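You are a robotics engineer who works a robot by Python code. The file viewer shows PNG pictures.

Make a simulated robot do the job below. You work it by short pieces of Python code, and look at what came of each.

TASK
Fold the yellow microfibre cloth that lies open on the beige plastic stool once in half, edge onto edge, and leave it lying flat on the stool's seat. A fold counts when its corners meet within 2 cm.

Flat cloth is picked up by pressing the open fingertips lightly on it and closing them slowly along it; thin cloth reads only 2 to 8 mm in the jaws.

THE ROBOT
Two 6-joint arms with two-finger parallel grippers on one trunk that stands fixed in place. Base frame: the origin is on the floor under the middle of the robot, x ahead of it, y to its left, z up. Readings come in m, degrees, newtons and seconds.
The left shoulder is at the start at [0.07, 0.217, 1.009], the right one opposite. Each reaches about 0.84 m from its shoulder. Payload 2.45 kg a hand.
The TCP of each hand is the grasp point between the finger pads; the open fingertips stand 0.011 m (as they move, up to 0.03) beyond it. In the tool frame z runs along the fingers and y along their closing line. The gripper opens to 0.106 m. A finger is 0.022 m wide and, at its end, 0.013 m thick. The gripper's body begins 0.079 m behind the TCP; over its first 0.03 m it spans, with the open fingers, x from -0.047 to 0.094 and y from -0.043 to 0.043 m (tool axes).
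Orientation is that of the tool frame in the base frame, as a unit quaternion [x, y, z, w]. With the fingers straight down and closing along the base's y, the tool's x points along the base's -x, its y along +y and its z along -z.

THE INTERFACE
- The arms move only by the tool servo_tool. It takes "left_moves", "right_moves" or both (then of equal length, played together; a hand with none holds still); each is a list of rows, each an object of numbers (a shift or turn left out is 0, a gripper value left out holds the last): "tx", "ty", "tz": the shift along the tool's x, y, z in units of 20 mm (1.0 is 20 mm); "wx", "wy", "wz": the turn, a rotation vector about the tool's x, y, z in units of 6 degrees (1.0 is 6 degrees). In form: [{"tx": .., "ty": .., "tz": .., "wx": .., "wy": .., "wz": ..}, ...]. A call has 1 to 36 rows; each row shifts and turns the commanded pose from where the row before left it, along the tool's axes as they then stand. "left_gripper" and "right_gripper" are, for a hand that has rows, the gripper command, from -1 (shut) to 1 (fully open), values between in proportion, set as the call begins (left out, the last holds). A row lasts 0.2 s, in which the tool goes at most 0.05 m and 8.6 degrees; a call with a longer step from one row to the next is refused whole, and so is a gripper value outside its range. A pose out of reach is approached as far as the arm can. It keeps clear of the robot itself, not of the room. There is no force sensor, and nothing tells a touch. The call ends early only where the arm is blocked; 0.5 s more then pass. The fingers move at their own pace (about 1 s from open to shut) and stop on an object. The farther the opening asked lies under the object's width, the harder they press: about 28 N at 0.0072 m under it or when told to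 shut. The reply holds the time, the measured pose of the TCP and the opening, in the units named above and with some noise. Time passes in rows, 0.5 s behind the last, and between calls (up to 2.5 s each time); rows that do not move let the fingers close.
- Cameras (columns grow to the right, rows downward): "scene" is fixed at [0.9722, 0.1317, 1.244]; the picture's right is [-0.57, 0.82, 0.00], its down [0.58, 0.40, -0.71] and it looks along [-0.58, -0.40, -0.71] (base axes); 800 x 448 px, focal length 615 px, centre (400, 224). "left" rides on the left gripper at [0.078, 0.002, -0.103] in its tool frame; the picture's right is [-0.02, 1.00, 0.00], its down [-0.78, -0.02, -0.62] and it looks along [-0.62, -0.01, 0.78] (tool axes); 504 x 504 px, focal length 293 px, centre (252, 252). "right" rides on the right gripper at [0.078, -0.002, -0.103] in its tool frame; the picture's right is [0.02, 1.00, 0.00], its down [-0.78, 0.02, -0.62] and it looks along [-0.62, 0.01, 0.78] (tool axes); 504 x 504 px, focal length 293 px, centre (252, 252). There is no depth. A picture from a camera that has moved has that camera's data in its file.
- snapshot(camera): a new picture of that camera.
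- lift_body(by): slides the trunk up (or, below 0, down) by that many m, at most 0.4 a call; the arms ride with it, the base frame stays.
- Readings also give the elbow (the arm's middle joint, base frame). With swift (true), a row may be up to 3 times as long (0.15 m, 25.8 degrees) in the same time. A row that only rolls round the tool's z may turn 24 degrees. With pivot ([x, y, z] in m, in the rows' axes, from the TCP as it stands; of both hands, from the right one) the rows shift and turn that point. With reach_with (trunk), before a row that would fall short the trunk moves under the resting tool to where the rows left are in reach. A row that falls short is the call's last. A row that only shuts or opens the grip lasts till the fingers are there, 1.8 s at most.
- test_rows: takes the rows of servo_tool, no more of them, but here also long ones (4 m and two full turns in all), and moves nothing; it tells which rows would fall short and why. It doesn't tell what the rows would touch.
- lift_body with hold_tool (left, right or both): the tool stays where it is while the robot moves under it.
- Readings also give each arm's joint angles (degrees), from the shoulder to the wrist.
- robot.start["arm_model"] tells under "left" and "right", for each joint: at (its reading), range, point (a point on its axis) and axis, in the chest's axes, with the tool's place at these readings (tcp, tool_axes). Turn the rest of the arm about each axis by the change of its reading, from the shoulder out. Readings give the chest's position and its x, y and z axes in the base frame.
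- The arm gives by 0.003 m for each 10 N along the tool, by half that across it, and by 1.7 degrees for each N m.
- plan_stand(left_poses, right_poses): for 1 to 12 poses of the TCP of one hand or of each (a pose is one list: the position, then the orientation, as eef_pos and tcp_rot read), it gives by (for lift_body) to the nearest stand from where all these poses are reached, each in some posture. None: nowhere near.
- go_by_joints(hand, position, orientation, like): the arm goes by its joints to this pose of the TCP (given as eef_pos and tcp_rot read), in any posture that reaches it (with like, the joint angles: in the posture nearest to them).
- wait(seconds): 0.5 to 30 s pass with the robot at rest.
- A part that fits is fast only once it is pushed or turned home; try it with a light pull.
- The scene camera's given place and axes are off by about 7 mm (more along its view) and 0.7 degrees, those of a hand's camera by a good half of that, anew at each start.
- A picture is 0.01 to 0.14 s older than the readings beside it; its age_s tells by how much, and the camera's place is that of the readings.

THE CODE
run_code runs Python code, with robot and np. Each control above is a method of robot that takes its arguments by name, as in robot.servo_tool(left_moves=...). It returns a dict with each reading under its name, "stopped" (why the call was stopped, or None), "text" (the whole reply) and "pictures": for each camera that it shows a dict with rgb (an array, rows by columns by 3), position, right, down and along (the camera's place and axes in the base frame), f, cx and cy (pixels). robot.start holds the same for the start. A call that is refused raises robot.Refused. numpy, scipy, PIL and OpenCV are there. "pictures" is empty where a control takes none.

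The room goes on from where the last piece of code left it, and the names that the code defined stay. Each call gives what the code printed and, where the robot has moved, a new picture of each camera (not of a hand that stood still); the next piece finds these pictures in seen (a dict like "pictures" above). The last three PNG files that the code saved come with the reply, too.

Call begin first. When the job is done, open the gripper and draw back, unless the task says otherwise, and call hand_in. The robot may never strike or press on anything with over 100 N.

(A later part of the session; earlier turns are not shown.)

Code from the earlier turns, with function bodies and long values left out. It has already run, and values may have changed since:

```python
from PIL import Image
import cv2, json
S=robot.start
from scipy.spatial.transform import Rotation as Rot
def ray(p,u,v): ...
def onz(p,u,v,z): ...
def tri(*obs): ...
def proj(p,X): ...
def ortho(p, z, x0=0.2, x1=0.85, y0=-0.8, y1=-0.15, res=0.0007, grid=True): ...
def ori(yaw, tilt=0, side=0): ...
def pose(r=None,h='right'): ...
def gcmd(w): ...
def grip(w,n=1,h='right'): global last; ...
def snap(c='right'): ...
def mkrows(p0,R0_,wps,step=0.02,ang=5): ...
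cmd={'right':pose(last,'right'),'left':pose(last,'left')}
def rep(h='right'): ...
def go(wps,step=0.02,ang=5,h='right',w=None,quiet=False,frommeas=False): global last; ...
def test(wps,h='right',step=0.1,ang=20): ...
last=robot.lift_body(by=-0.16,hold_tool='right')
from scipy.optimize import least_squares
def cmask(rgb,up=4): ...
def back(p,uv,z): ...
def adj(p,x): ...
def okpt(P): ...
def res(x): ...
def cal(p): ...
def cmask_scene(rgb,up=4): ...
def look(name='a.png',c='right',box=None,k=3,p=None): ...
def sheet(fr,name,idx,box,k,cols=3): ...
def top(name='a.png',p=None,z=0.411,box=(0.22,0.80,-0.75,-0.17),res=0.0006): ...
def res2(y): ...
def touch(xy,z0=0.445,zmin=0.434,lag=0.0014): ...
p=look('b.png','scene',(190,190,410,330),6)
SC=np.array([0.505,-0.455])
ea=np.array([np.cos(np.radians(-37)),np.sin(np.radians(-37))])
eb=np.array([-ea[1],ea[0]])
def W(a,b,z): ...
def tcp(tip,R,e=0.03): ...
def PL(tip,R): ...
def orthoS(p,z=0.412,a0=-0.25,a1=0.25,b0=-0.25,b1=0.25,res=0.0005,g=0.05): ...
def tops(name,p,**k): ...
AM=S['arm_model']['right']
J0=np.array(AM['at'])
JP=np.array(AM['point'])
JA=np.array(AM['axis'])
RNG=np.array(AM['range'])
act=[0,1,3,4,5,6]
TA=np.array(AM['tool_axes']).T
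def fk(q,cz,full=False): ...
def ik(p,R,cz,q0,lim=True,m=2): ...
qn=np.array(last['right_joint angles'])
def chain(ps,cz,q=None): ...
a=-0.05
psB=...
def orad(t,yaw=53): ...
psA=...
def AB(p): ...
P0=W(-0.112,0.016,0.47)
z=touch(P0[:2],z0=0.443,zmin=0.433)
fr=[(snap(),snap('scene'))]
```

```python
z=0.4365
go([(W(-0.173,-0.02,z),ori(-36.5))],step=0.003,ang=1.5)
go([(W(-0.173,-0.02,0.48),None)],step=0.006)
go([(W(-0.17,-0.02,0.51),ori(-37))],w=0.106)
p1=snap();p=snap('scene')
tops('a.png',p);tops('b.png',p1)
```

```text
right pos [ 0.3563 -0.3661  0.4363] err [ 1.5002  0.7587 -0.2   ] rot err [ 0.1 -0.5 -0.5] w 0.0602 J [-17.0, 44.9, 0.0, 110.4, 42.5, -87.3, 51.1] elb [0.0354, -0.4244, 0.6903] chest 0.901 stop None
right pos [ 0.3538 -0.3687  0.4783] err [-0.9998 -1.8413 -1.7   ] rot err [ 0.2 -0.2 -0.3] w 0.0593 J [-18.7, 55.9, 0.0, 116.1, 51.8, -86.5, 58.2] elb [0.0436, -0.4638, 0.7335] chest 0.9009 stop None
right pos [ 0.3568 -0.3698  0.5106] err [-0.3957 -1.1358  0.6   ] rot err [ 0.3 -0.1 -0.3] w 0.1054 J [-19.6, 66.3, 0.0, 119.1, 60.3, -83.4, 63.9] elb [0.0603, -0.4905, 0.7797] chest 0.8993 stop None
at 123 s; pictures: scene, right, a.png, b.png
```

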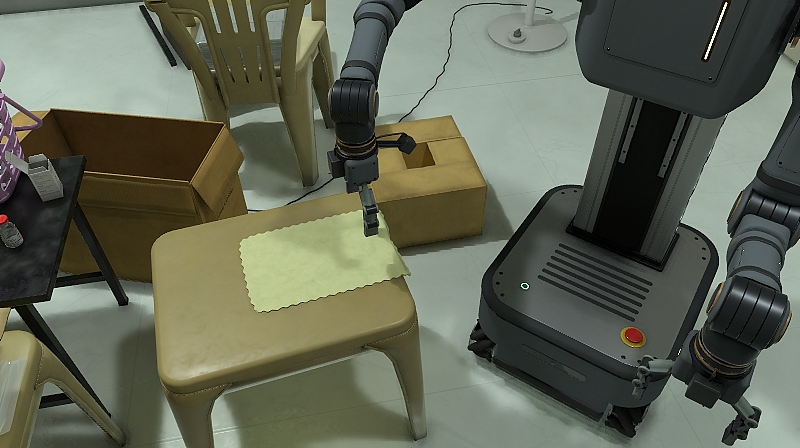

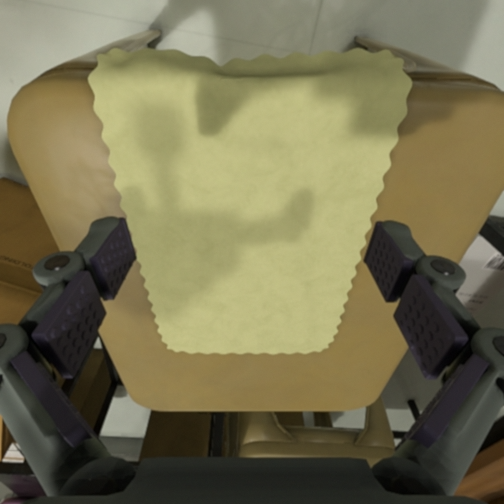

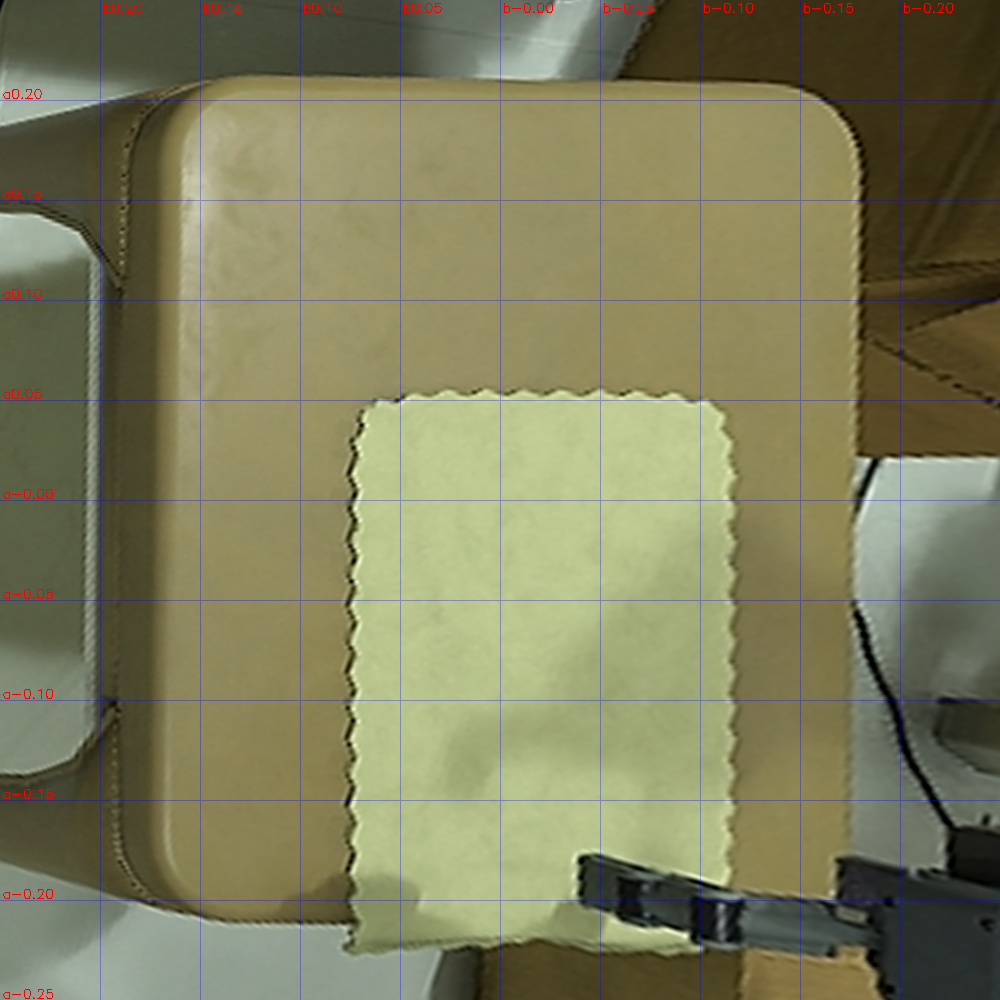

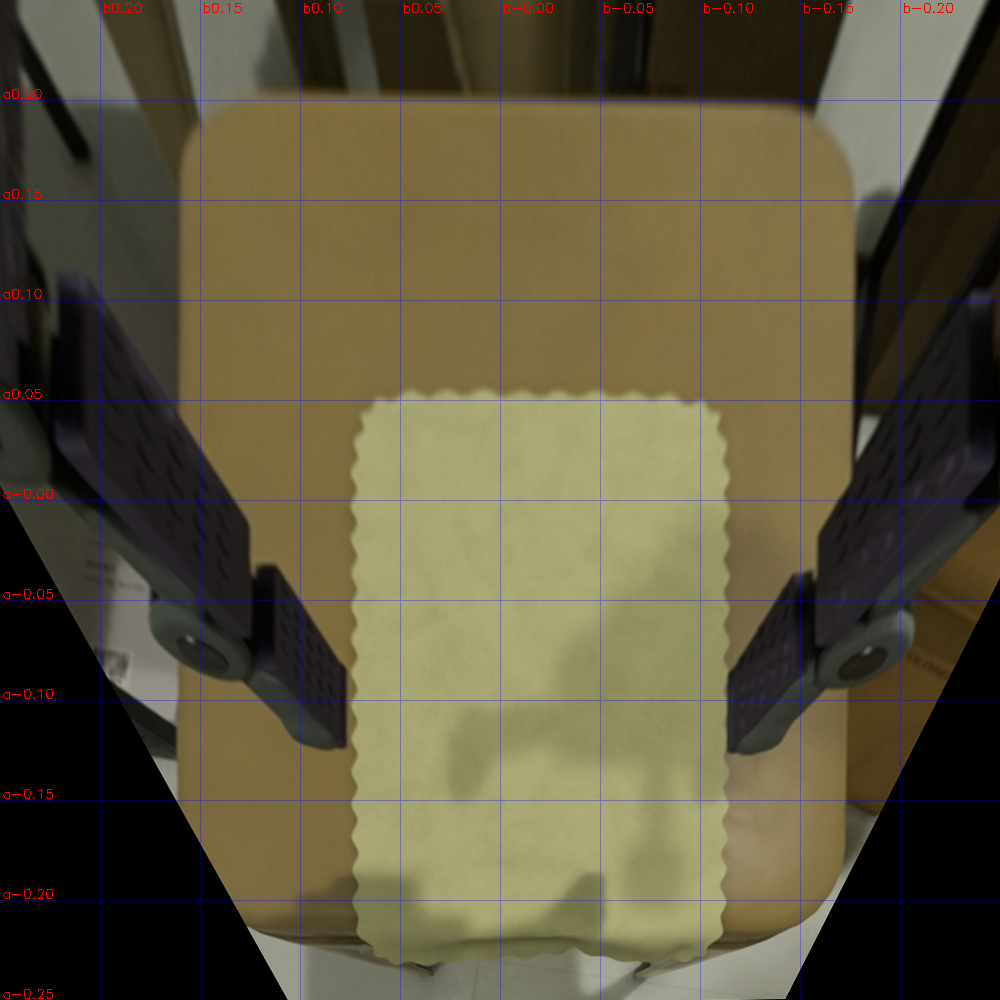

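```python
last=robot.lift_body(by=0.05,hold_tool='right');rep();cmd['left']=pose(last,'left')
B0=-0.020
def TW(a,b,z,t,yaw=53):
    R=orad(t,yaw);return (tcp(W(a,b,z),R),R)
qn=np.array(last['right_joint angles'])
ps=[(W(-0.2,B0,0.48),orad(0)),(W(-0.24,B0,0.46),orad(25)),(W(-0.255,B0,0.40),orad(45)),(W(-0.255,B0,0.395),orad(60)),(W(-0.22,B0,0.40),orad(60)),(W(-0.27,B0,0.45),orad(50)),(W(-0.24,B0,0.51),orad(20)),(W(-0.16,B0,0.53),orad(0)),(W(-0.08,B0,0.50),orad(-15)),(W(-0.03,B0,0.43),orad(-30))]
for cz in (0.88,0.95,1.0): print(cz);chain(ps,cz)
test([(tcp(t,R),R) for t,R in ps],step=0.05,ang=10)
test([(W(-0.26,B0,0.47),ori(-37,10))])
```

```text
right pos [ 0.3565 -0.3697  0.5102] err [-0.6957 -1.0358  0.2   ] rot err [ 0.3 -0.1 -0.3] w 0.1054 J [-17.5, 50.7, 0.0, 113.2, 47.8, -87.5, 55.1] elb [0.0411, -0.4485, 0.7614] chest 0.9484 stop None
0.88
   [-30.  90.   0. 126.  71. -67. -13.] e0.017  [] elb [ 0.1  -0.51  0.87] wr [ 0.34 -0.35  0.73]
   [-46.  58.   0. 144.  11. -79.  -5.] e0.000  [] elb [-0.02 -0.47  0.75] wr [ 0.22 -0.26  0.68]
   [-55.  -2.   0. 130. -39. -43. -34.] e0.000  [] elb [-0.15 -0.21  0.68] wr [ 0.15 -0.21  0.57]
   [-56. -10.   0. 119. -82. -28.   1.] e0.000  [] elb [-0.15 -0.17  0.69] wr [ 0.12 -0.19  0.52]
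   [-51.  -2.   0. 119. -70. -33.  -6.] e0.000  [] elb [-0.14 -0.2   0.67] wr [ 0.15 -0.21  0.52]
   [-63. -17.   0. 138. -44. -32. -42.] e0.000  [] elb [-0.17 -0.13  0.72] wr [ 0.13 -0.19  0.61]
   [-40.  90.   0. 148.  35. -80.  17.] e0.096 BAD [3] elb [ 0.09 -0.51  0.86] wr [ 0.24 -0.26  0.74]
   [-19.  90.   0. 122.  80. -76. -20.] e0.036  [] elb [ 0.1  -0.51  0.87] wr [ 0.37 -0.37  0.78]
   [  17.   43.    0.   85.   52. -116.  -54.] e0.000 BAD [5] elb [ 0.16 -0.42  0.68] wr [ 0.48 -0.46  0.74]
   [  58.   30.    0.   11.   19. -101.  -84.] e0.041  [] elb [ 0.31 -0.36  0.77] wr [ 0.56 -0.52  0.65]
0.95
   [-22.  51.   0. 118.  46. -87. -31.] e0.000  [] elb [ 0.03 -0.45  0.77] wr [ 0.33 -0.35  0.73]
   [-43.  27.   0. 132.  -2. -72. -31.] e0.000  [] elb [-0.09 -0.35  0.74] wr [ 0.22 -0.26  0.68]
   [-49.  -1.   0. 115. -46. -36. -24.] e0.000  [] elb [-0.13 -0.21  0.73] wr [ 0.15 -0.21  0.57]
   [-48.  -6.   0. 102. -95. -30.  20.] e0.000  [] elb [-0.13 -0.18  0.73] wr [ 0.12 -0.19  0.52]
   [-44.  -2.   0. 103. -84. -31.  12.] e0.000  [] elb [-0.11 -0.21  0.72] wr [ 0.15 -0.21  0.52]
   [-56.  -9.   0. 123. -56. -32. -23.] e0.000  [] elb [-0.16 -0.17  0.76] wr [ 0.13 -0.19  0.61]
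   [-43.  55.   0. 139.  17. -78. -11.] e0.000  [] elb [-0.02 -0.46  0.81] wr [ 0.23 -0.28  0.74]
   [-16.  61.   0. 117.  58. -88. -30.] e0.000  [] elb [ 0.06 -0.48  0.81] wr [ 0.37 -0.37  0.78]
   [  16.   38.    0.   77.   44. -108.  -59.] e0.000  [] elb [ 0.16 -0.4   0.73] wr [ 0.48 -0.46  0.74]
   [ 52.  28.   0.  11.  22. -89. -84.] e0.164  [] elb [ 0.29 -0.36  0.81] wr [ 0.54 -0.51  0.66]
1.0
   [-21.  39.   0. 111.  36. -86. -40.] e0.000  [] elb [ 0.02 -0.4   0.77] wr [ 0.33 -0.35  0.73]
   [-41.  18.   0. 122.  -6. -64. -37.] e0.000  [] elb [-0.09 -0.31  0.77] wr [ 0.22 -0.26  0.68]
   [-44.  -1.   0. 103. -54. -32. -14.] e0.000  [] elb [-0.11 -0.21  0.76] wr [ 0.15 -0.21  0.57]
   [ -41.   -5.    0.   89. -105.  -32.   33.] e0.000  [] elb [-0.1  -0.19  0.76] wr [ 0.12 -0.19  0.52]
   [-38.  -1.   0.  89. -95. -31.  26.] e0.000  [] elb [-0.09 -0.21  0.75] wr [ 0.15 -0.21  0.52]
   [-51.  -6.   0. 112. -64. -30. -10.] e0.000  [] elb [-0.14 -0.18  0.79] wr [ 0.13 -0.19  0.61]
   [-41.  33.   0. 131.   7. -76. -29.] e0.000  [] elb [-0.07 -0.38  0.79] wr [ 0.23 -0.28  0.74]
   [-15.  48.   0. 111.  46. -89. -38.] e0.000  [] elb [ 0.05 -0.44  0.8 ] wr [ 0.37 -0.37  0.78]
   [  16.   34.    0.   69.   39. -102.  -64.] e0.000  [] elb [ 0.17 -0.38  0.77] wr [ 0.48 -0.46  0.74]
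   [ 47.  27.   0.  11.  23. -79. -84.] e0.270  [] elb [ 0.29 -0.35  0.84] wr [ 0.52 -0.5   0.67]
right hand would fall short: row 28 (row 28: the arm is stretched; short by 0.026 m and 4.0 degrees; the last pose is in reach with the trunk moved by -0.1 m; with reach_with the robot looks for a place from which the rows are in reach)
every row is in reach
at 125 s; pictures: scene, left
```

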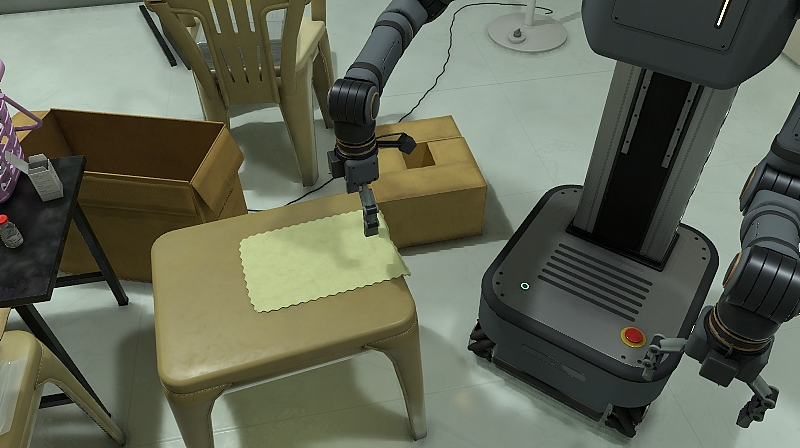

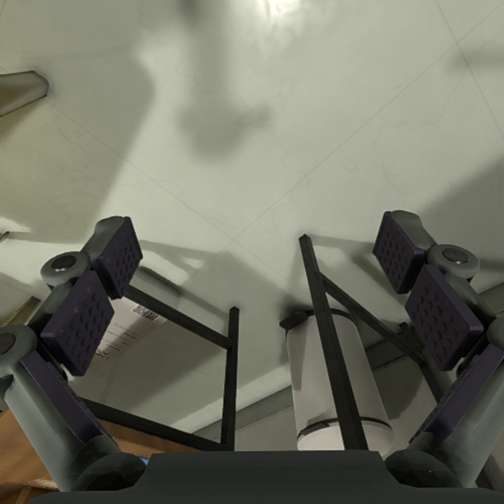

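```python
go([(W(-0.265,B0,0.47),ori(-37,8))])
e1=look('a.png','right',(70,120,440,380),4)
go([TW(-0.25,B0,0.47,25)],ang=8,w=0.04)
go([TW(-0.275,B0,0.42,55)],ang=6)
e2=look('b.png','right',None,2)
e3=look('c.png','scene',(300,150,520,320),6)
```

```text
right pos [ 0.2796 -0.3129  0.4697] err [-1.7253 -1.4083 -0.3   ] rot err [ 0.1 -0.  -0.3] w 0.1054 J [-36.3, 36.9, 0.0, 126.8, 22.3, -80.7, 59.3] elb [-0.0485, -0.3967, 0.737] chest 0.9484 stop None
right pos [ 0.2826 -0.3131  0.4973] err [-0.5793 -0.2112  0.1108] rot err [-0.   0.  -0.1] w 0.0401 J [-45.4, 27.4, 0.0, 135.2, -2.5, -73.2, -29.9] elb [-0.0967, -0.3588, 0.7403] chest 0.9468 stop None
right pos [ 0.2532 -0.291   0.4374] err [-0.5128 -0.3158  0.1927] rot err [-0.   0.1 -0. ] w 0.0401 J [-54.2, -9.7, 0.0, 113.7, -78.8, -27.6, 0.3] elb [-0.1553, -0.1709, 0.7534] chest 0.9468 stop None
at 131 s; pictures: scene, right, a.png, b.png, c.png
```

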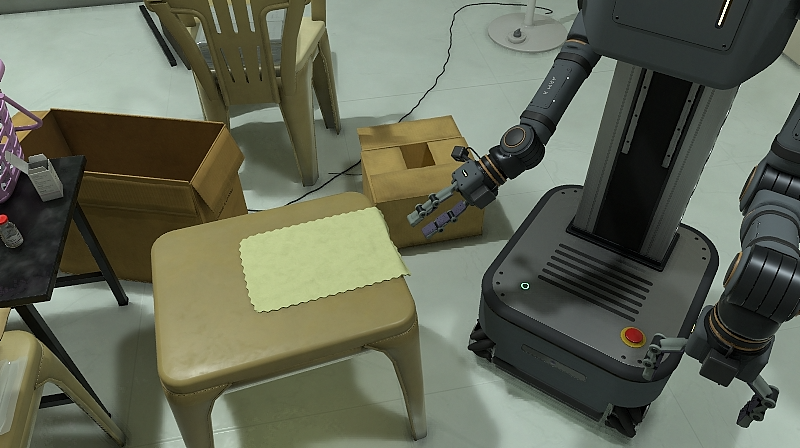

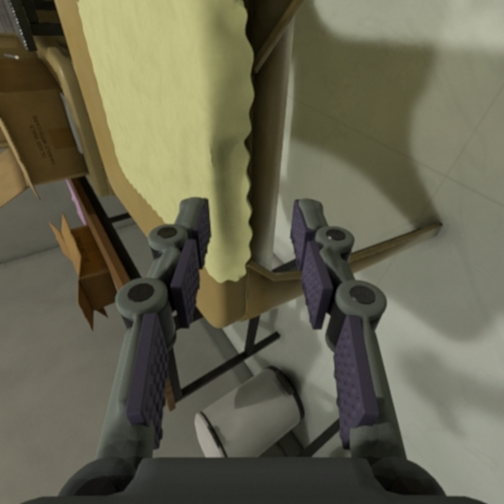

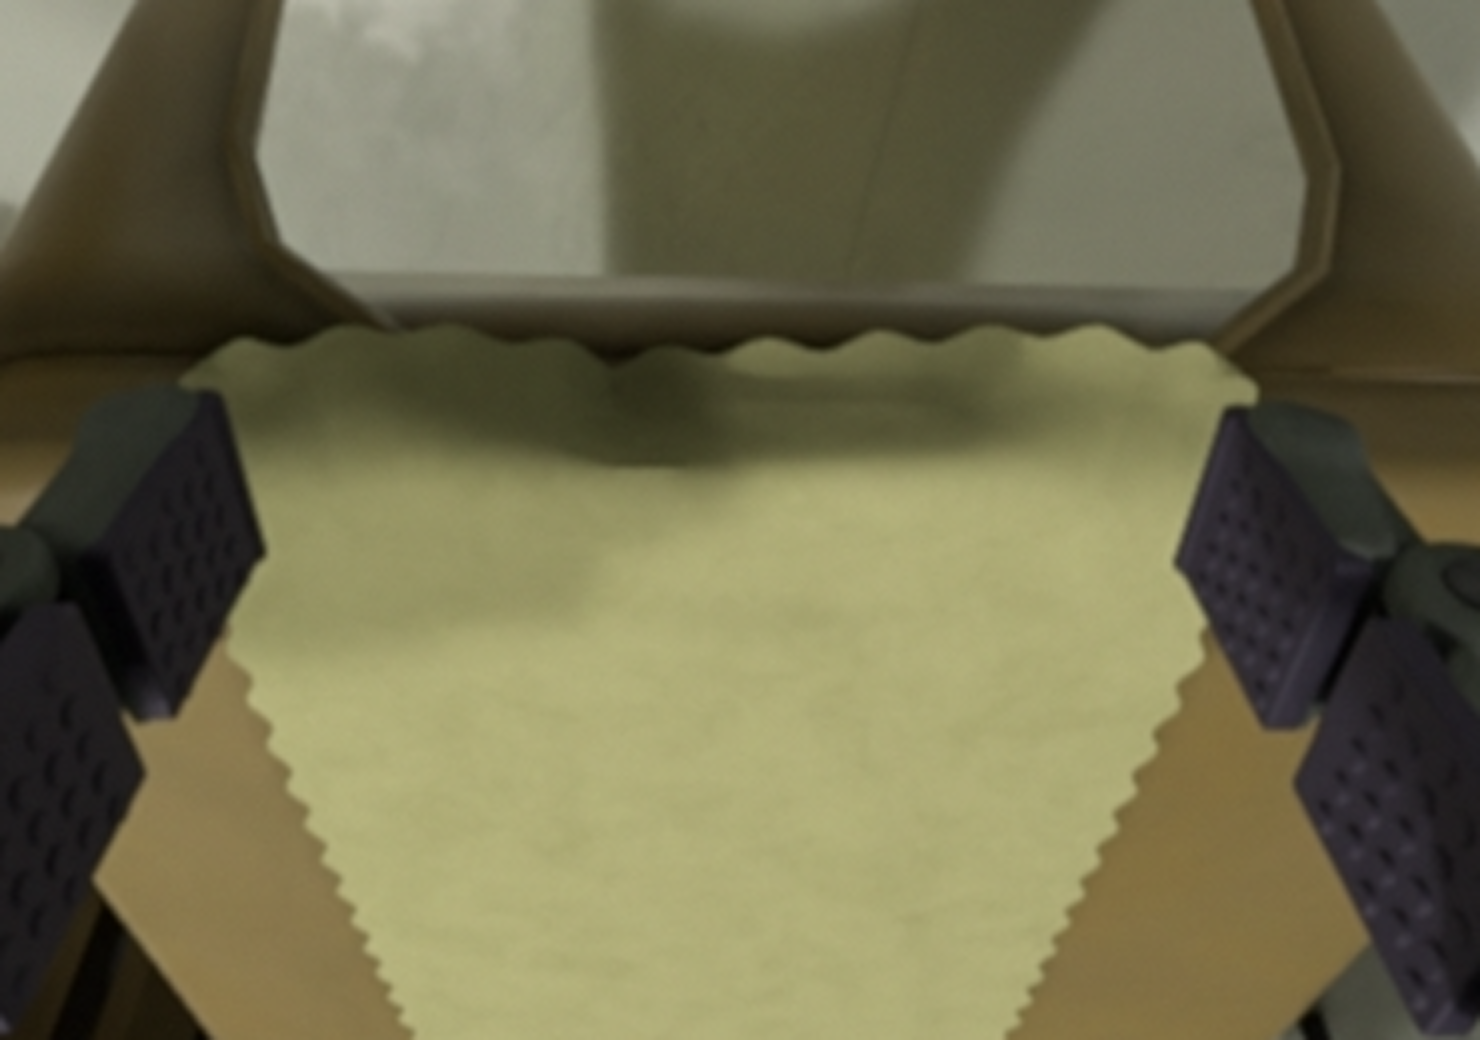

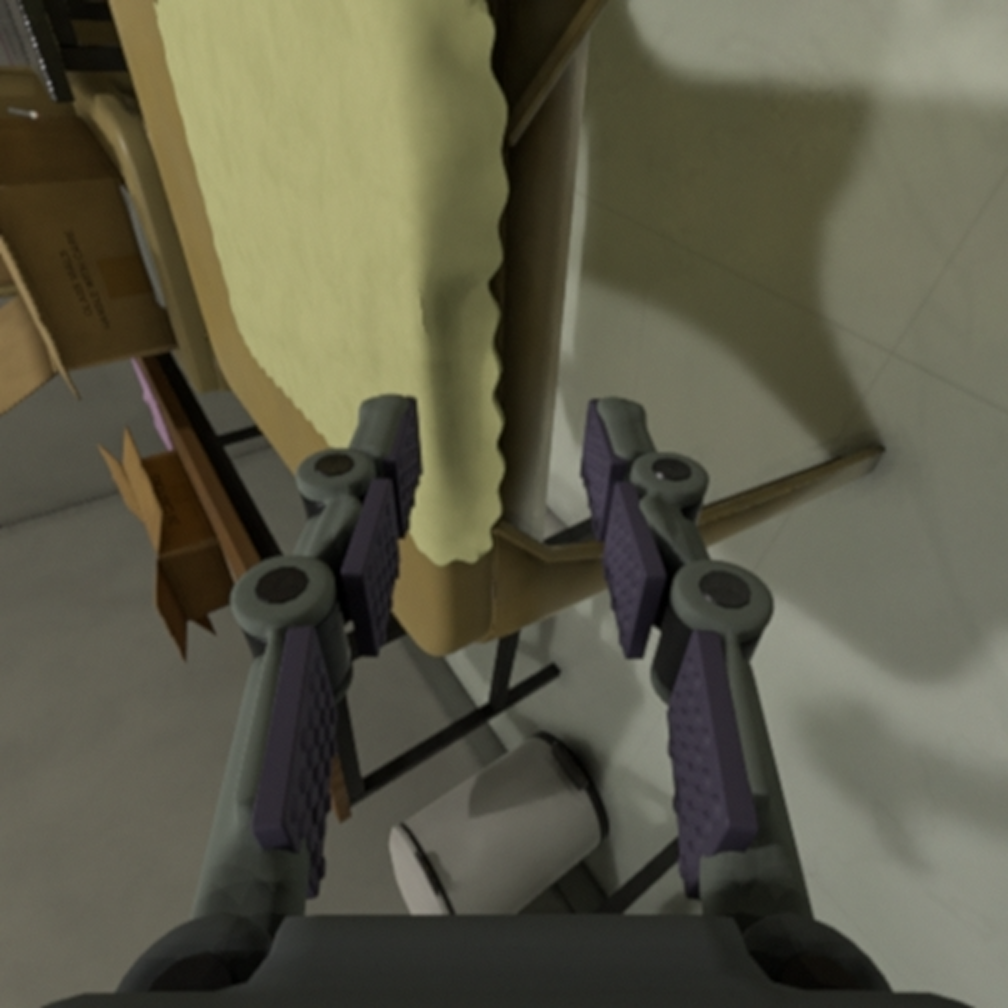

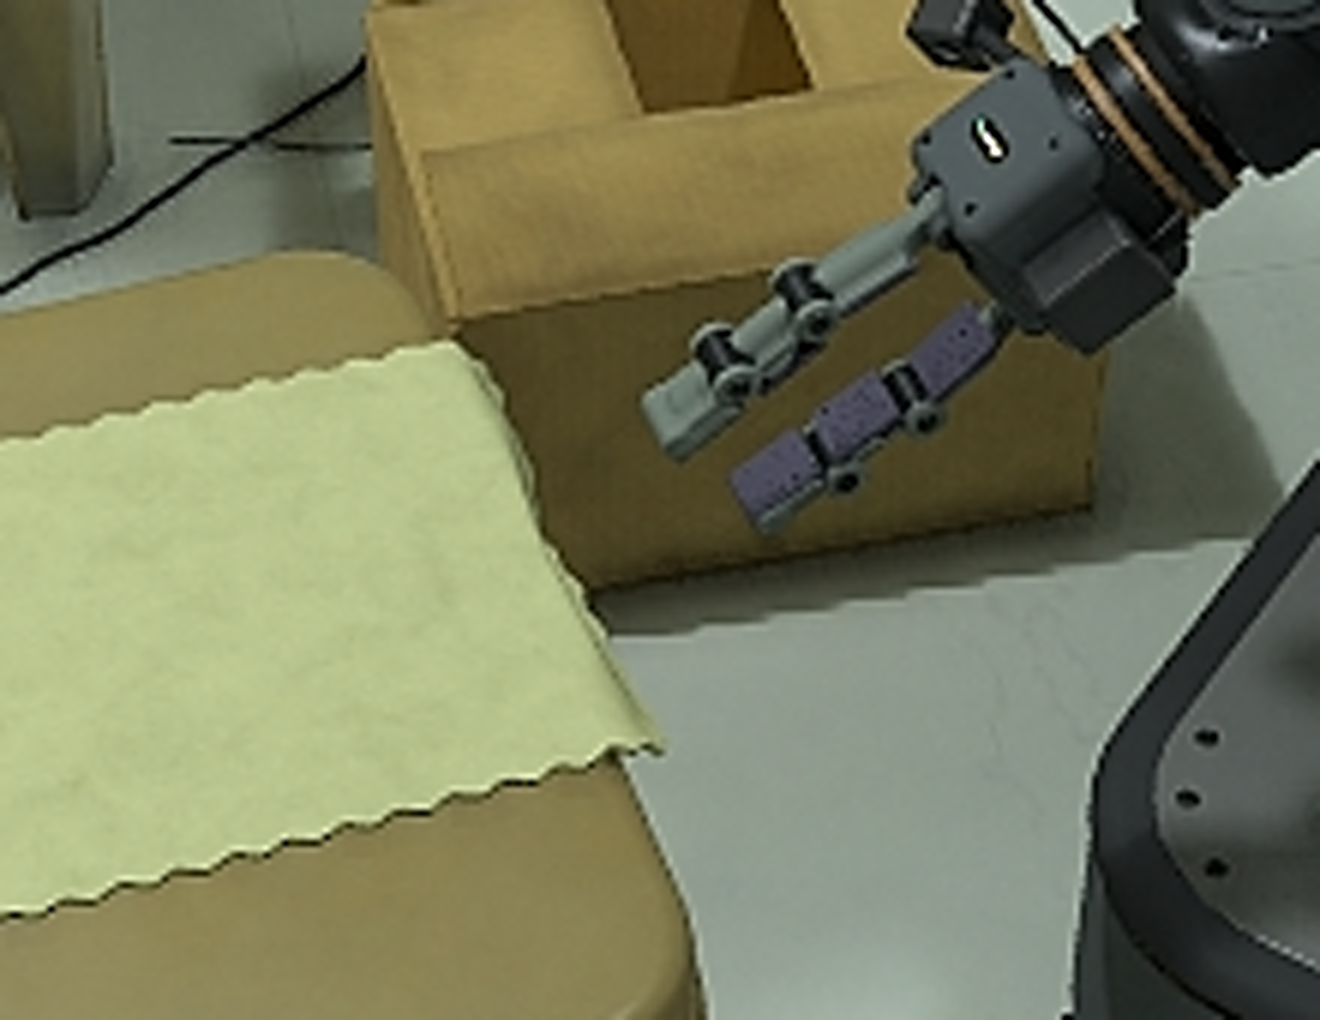

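```python
go([TW(-0.25,B0,0.47,25)],ang=7,w=0.06)
wp=[(W(-0.17,B0,0.485),ori(-37)),(W(-0.088,B0,0.47),ori(-127))]
test(wp+[(W(-0.088,B0,0.436),None),(W(-0.03,0,0.436),None),(W(-0.03,0,0.436),ori(-37)),(W(-0.03,0,0.436),ori(53))])
go(wp,ang=8)
z=touch(W(-0.088,B0,0)[:2],z0=0.443,zmin=0.433)
fr=[(snap(),snap('scene'))]
go([(W(-0.03,-0.005,z),ori(-120))],step=0.004,ang=1.5);fr.append((snap(),snap('scene')))
go([(W(-0.03,-0.005,z),ori(-85))],step=0.004,ang=3);fr.append((snap(),snap('scene')))
sheet(fr,'b.png',1,(170,170,430,350),3,2)
```

```text
right pos [ 0.2826 -0.3137  0.4975] err [-0.5793 -0.8112  0.3108] rot err [ 0.1 -0.3 -0. ] w 0.0601 J [-45.6, 27.8, 0.0, 135.1, -2.6, -72.7, -29.6] elb [-0.0977, -0.3573, 0.7448] chest 0.9468 stop None
every row is in reach
right pos [ 0.423  -0.4191  0.4703] err [ 0.3162 -1.087   0.3   ] rot err [0.2 0.1 0.1] w 0.0601 J [-0.2, 37.9, 0.0, 89.7, 38.0, -89.6, 126.6] elb [0.1019, -0.3972, 0.7149] chest 0.9479 stop None
0.4418 0.4418 | 0.4406 0.4418 | 0.4394 0.4406 | 0.4382 0.4384 | 0.4370 0.4368 | 0.4358 0.4367 | 0.4346 0.4366 | 
right pos [ 0.4767 -0.4407  0.4388] err [-1.3319  0.2387  4.2   ] rot err [ 0.1  0.3 -0.2] w 0.0607 J [15.3, 30.0, 0.0, 67.3, 29.0, -85.7, 109.1] elb [0.1643, -0.3661, 0.7087] chest 0.9491 stop None
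right pos [ 0.478  -0.4409  0.438 ] err [-0.0319  0.0387  3.4   ] rot err [ 0.3  0.  -0.4] w 0.0605 J [15.2, 30.1, 0.0, 67.4, 29.2, -85.4, 74.2] elb [0.1643, -0.3661, 0.7087] chest 0.949 stop None
at 151 s; pictures: scene, right, b.png
```

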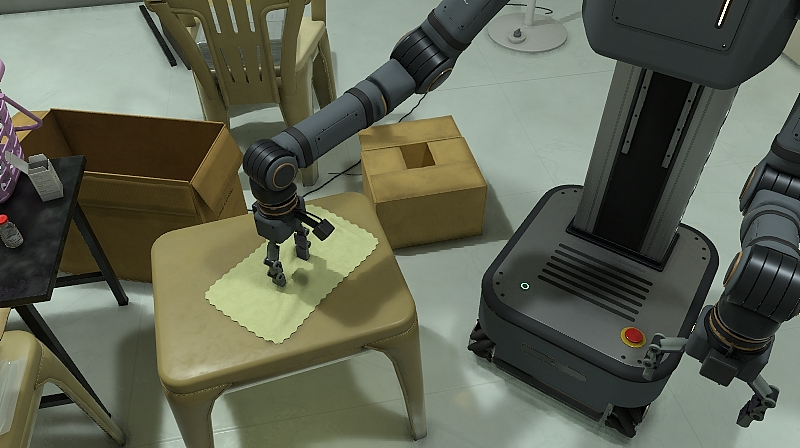

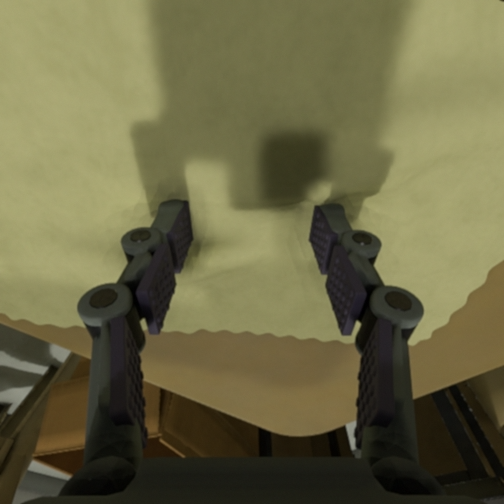

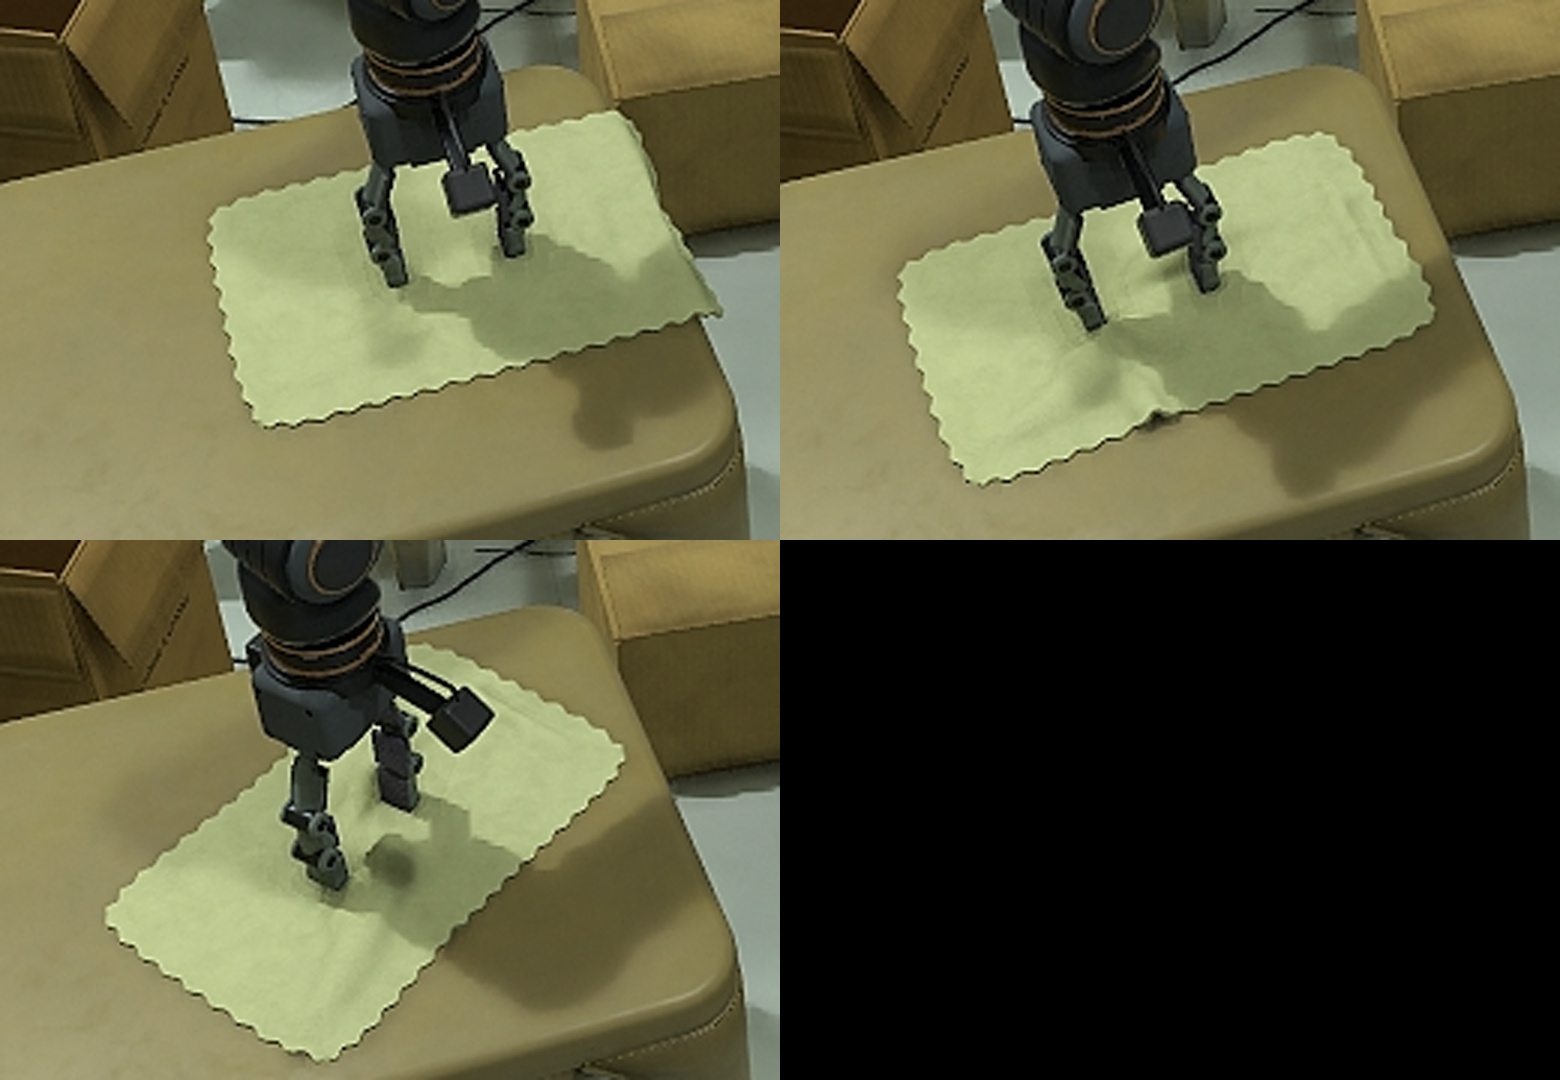

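```python
z=0.4360
fr=[]
for yw in (-40,5,53):
    go([(W(-0.03,-0.005,z),ori(yw))],step=0.004,ang=3);fr.append((snap(),snap('scene')))
go([(W(-0.03,-0.005,0.475),None)],step=0.006)
go([(W(-0.12,-0.005,0.50),ori(-37))],ang=8)
fr.append((snap(),snap('scene')))
sheet(fr,'b.png',1,(170,170,430,350),3,2)
tops('a.png',fr[-1][1])
```

```text
right pos [ 0.4765 -0.4409  0.4384] err [-1.5319  0.0387  2.4   ] rot err [ 0.  -0.3  0. ] w 0.0601 J [14.8, 30.1, 0.0, 68.0, 29.1, -85.4, 29.3] elb [0.1621, -0.3658, 0.7085] chest 0.949 stop None
right pos [ 0.4779 -0.4403  0.4389] err [-0.1319  0.6387  2.9   ] rot err [ 0.1 -0.5 -0.4] w 0.0601 J [14.7, 30.3, 0.0, 68.0, 29.6, -85.1, -15.6] elb [0.1625, -0.3683, 0.7109] chest 0.9491 stop None
right pos [ 0.4777 -0.4422  0.4388] err [-0.3319 -1.2613  2.8   ] rot err [ 0.3 -0.1 -0.2] w 0.0601 J [14.8, 30.3, 0.0, 67.9, 29.6, -85.4, -63.8] elb [0.1625, -0.3683, 0.7109] chest 0.9477 stop None
right pos [ 0.4775 -0.4414  0.4757] err [-0.5319 -0.4613  0.7   ] rot err [ 0.4 -0.1 -0.1] w 0.0594 J [14.0, 33.2, 0.0, 74.5, 32.4, -90.8, -61.3] elb [0.1597, -0.381, 0.7156] chest 0.9477 stop None
right pos [ 0.405  -0.3866  0.5004] err [-1.1547  0.1754  0.4   ] rot err [ 0.1 -0.3  0.3] w 0.0594 J [-5.1, 40.6, 0.0, 101.5, 40.6, -93.3, 44.2] elb [0.0781, -0.4092, 0.721] chest 0.9477 stop None
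at 166 s; pictures: scene, right, b.png, a.png
```

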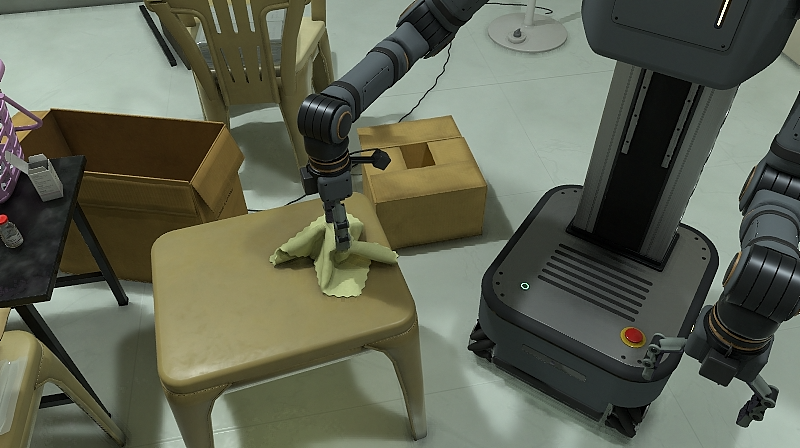

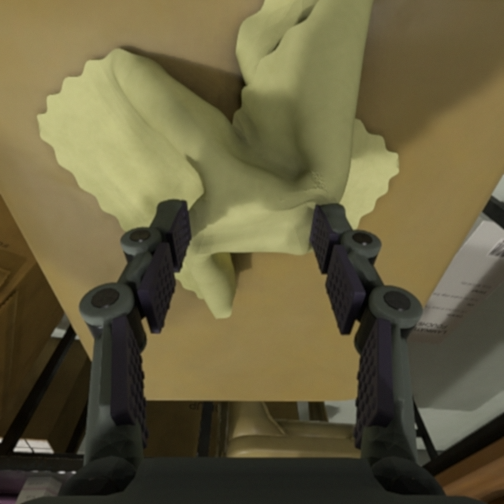

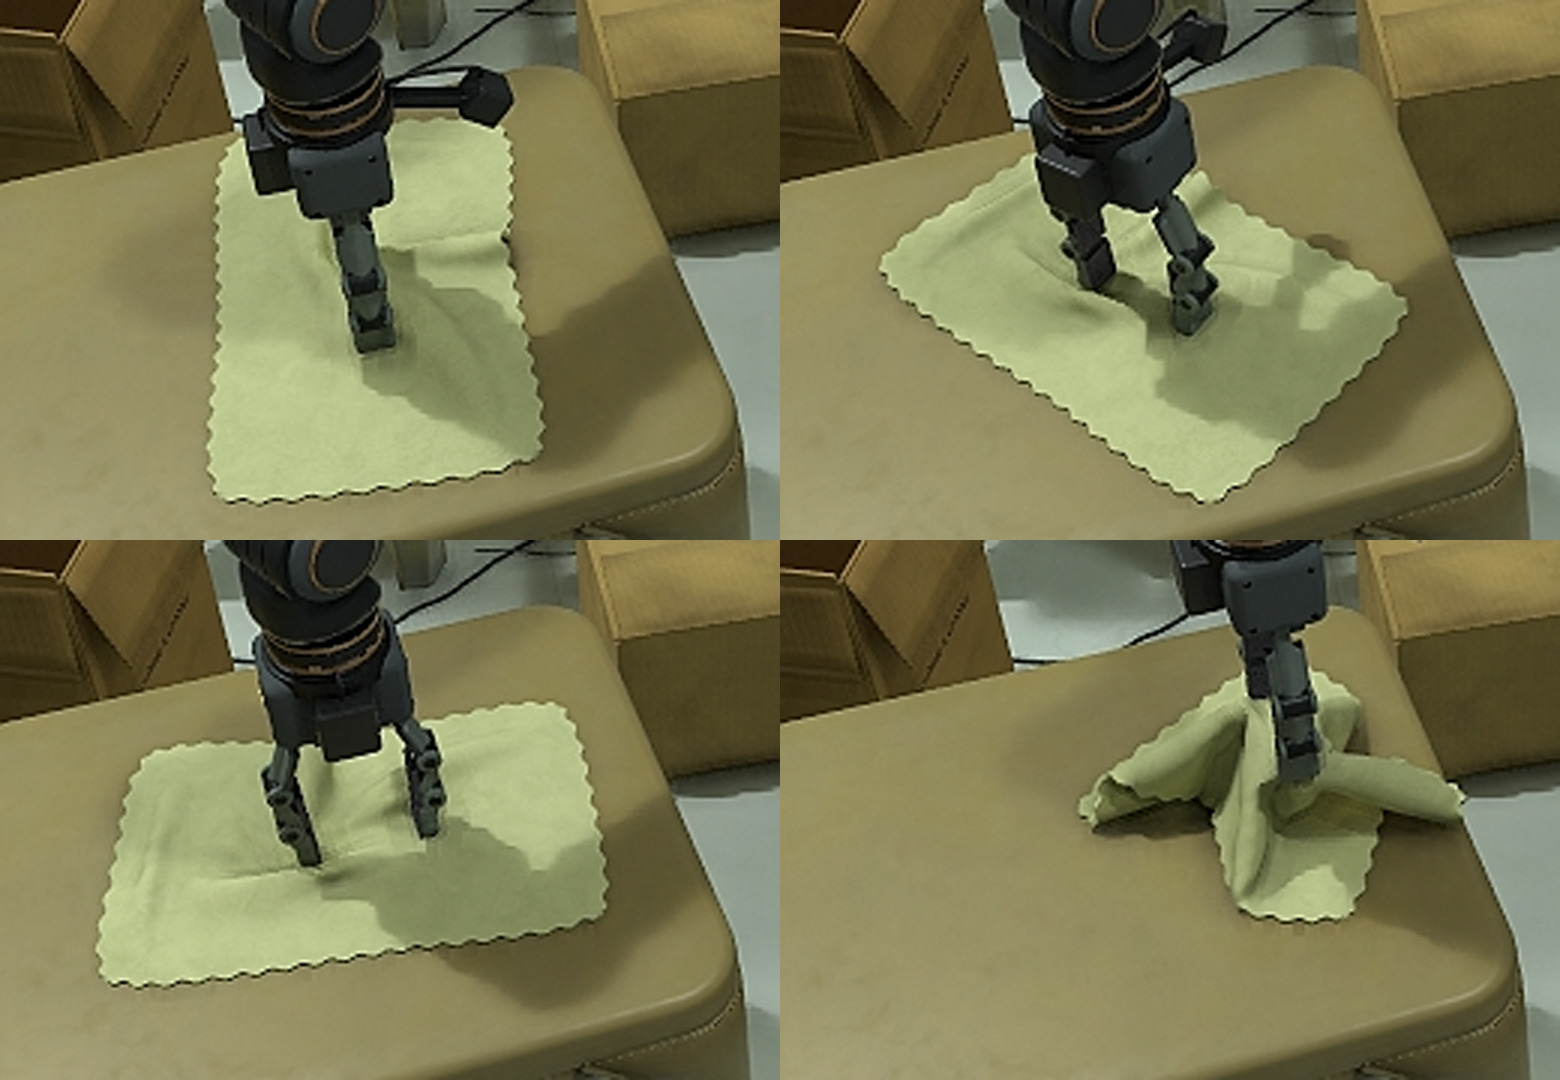

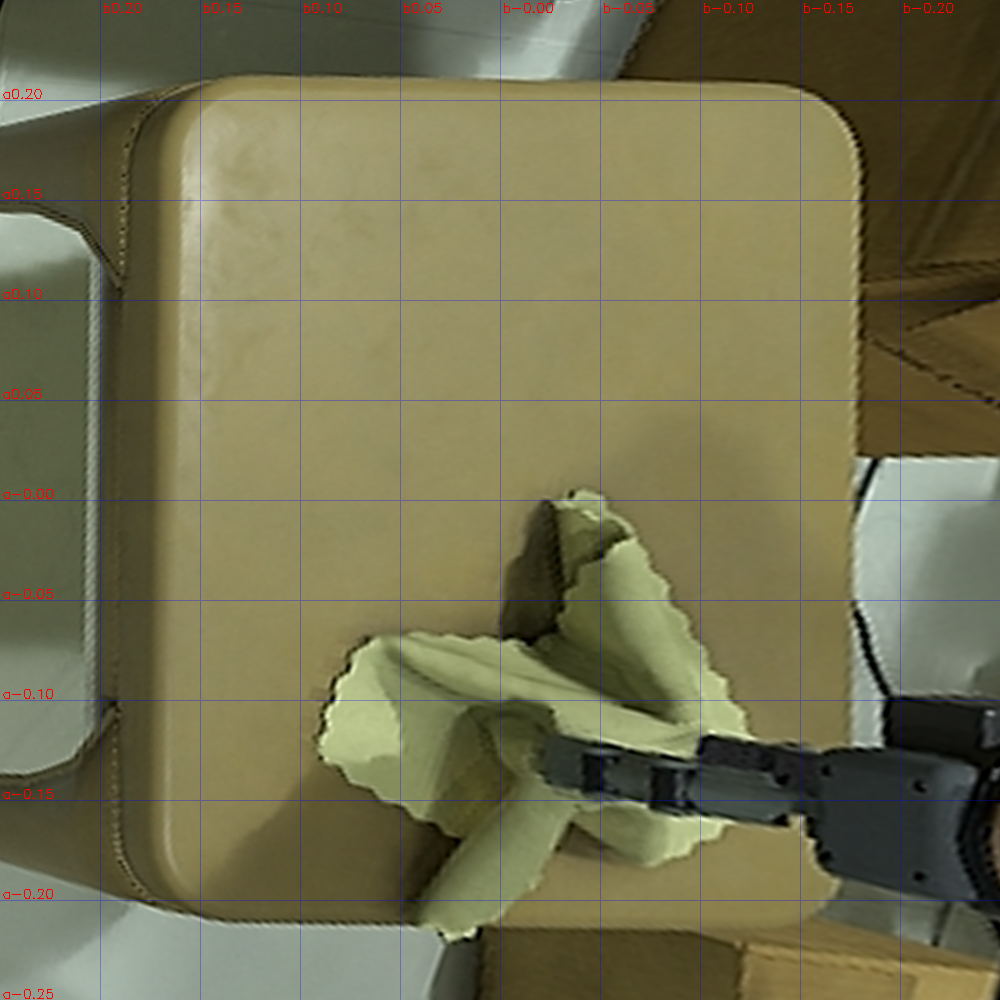

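```python
look('a.png','right',(100,100,420,340),4)
look('b.png','scene',(260,170,410,310),8);
print(last['text'])
```

```text
clock: 166.3
left_eef_pos: [0.4213, 0.2165, 0.5445]
left_tcp_rot: [0.0, 1.0, 0.001, -0.001]
left_gripper_width: 0.1059
left_joint angles: [3.3, -0.1, 0.0, 111.6, -0.1, -114.9, 0.0]
left_elbow: [0.1152, 0.2155, 0.6531]
right_eef_pos: [0.405, -0.3866, 0.5004]
right_tcp_rot: [0.315, 0.949, 0.002, 0.002]
right_gripper_width: 0.0594
right_joint angles: [-5.1, 40.6, 0.0, 101.5, 40.6, -93.3, 44.2]
right_elbow: [0.0781, -0.4092, 0.721]
right joints allow a turn about the tool's z of: [120.0, -210.0]
trunk travel left (down, up): [-0.423, 0.517]
chest position: [0.0028, -0.0003, 0.9477]
chest axes: [[1.0, 0.0, -0.0021], [0.0, 1.0, 0.0008], [0.0021, -0.0008, 1.0]]
at 166 s; pictures: a.png, b.png
```

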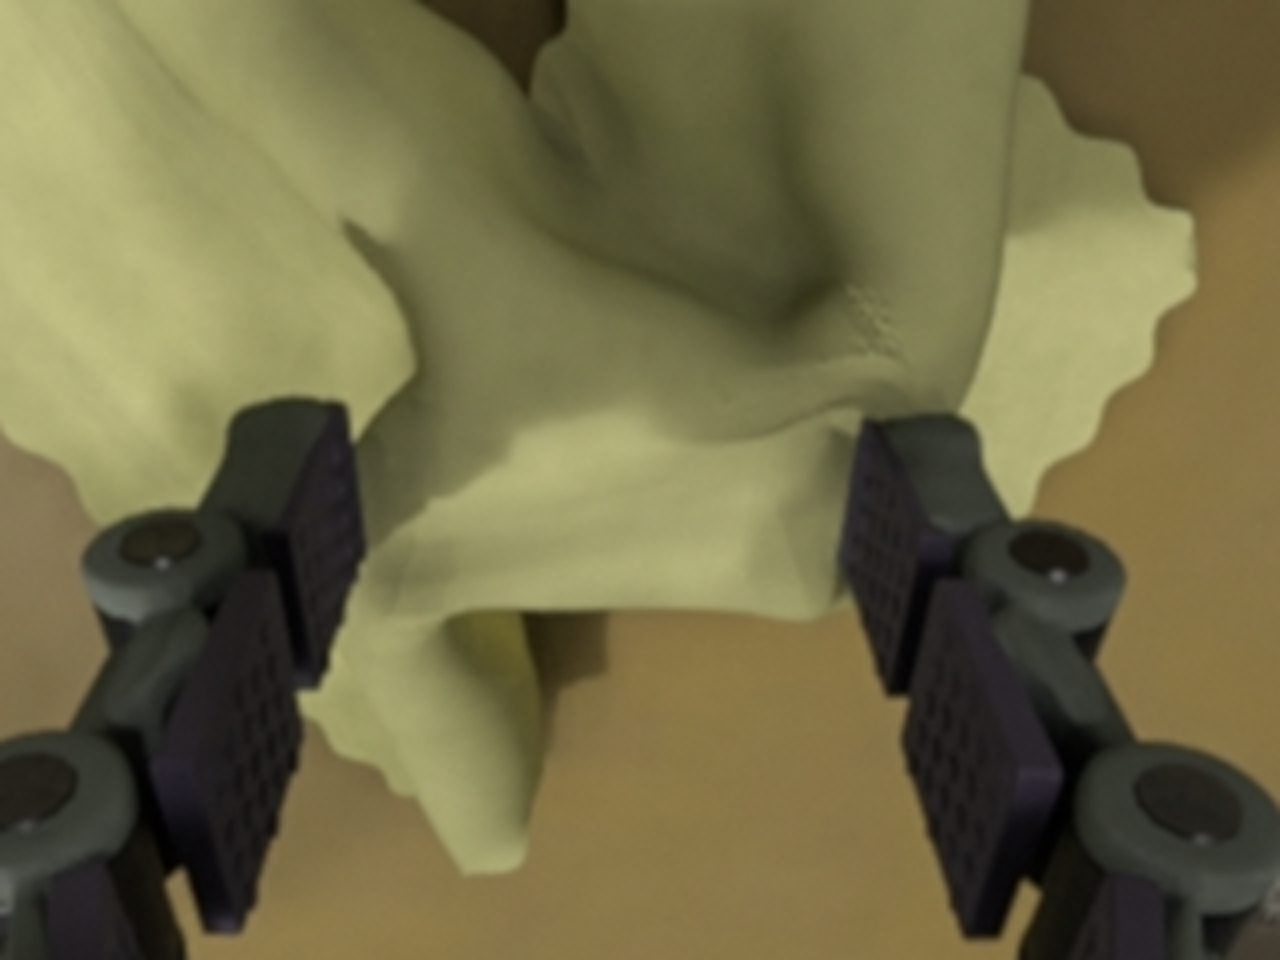

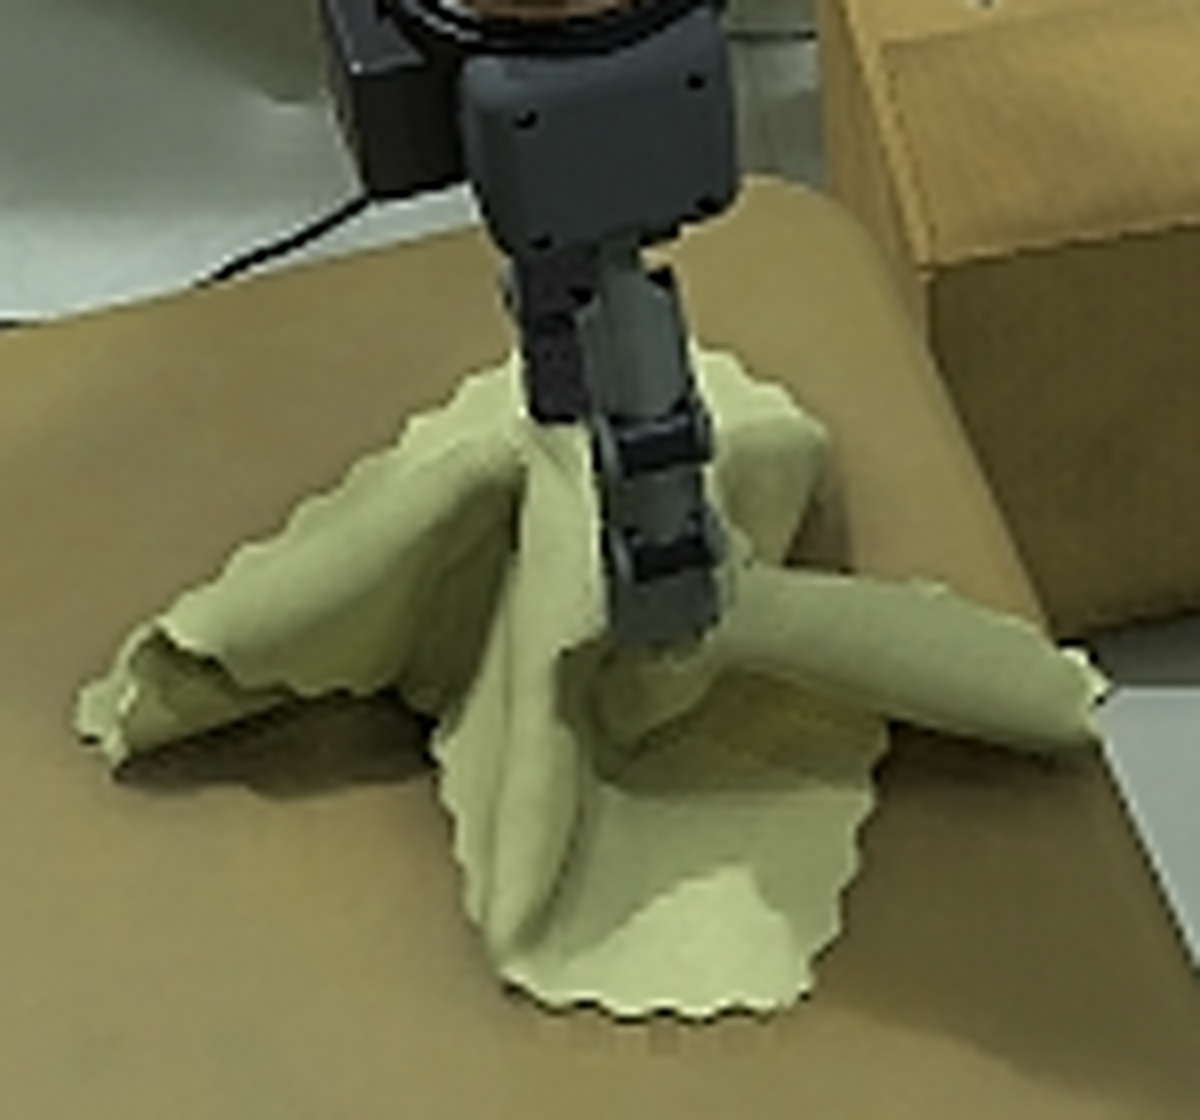

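```python
fr=[]
for t in (0.5,1.0):
    go([(W(-0.12+0.09*t,-0.005,0.50-0.025*t),ori(-37+90*t))],step=0.006,ang=4);fr.append((snap(),snap('scene')))
go([(W(-0.03,-0.005,0.458),None)],step=0.003);fr.append((snap(),snap('scene')))
go([(W(-0.03,-0.005,0.443),None)],step=0.003);fr.append((snap(),snap('scene')))
sheet(fr,'b.png',1,(170,170,430,350),3,2)
sheet(fr,'a.png',0,(0,0,504,504),1.3,2)
```

```text
right pos [ 0.4405 -0.4146  0.488 ] err [-1.5933 -0.7429  0.5   ] rot err [ 0.1  0.  -0.3] w 0.0594 J [4.1, 36.4, 0.0, 89.1, 36.4, -93.3, -8.2] elb [0.1167, -0.391, 0.714] chest 0.9477 stop None
right pos [ 0.4765 -0.4395  0.4759] err [-1.5319  1.4387  0.9   ] rot err [-0.1 -0.1 -0. ] w 0.0594 J [13.6, 33.1, 0.0, 75.3, 32.1, -91.0, -60.9] elb [0.1567, -0.3802, 0.712] chest 0.9477 stop None
right pos [ 0.4756 -0.4417  0.4596] err [-2.4319 -0.7613  1.6   ] rot err [ 0.  0. -0.] w 0.0594 J [14.1, 31.9, 0.0, 72.2, 30.8, -88.7, -62.2] elb [0.1602, -0.3734, 0.7117] chest 0.9477 stop None
right pos [ 0.4777 -0.4419  0.4448] err [-0.3319 -0.9613  1.8   ] rot err [ 0.1 -0.1 -0. ] w 0.0594 J [14.5, 30.7, 0.0, 69.4, 29.7, -86.4, -63.3] elb [0.1621, -0.3724, 0.7098] chest 0.9477 stop None
at 176 s; pictures: scene, right, b.png, a.png
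```

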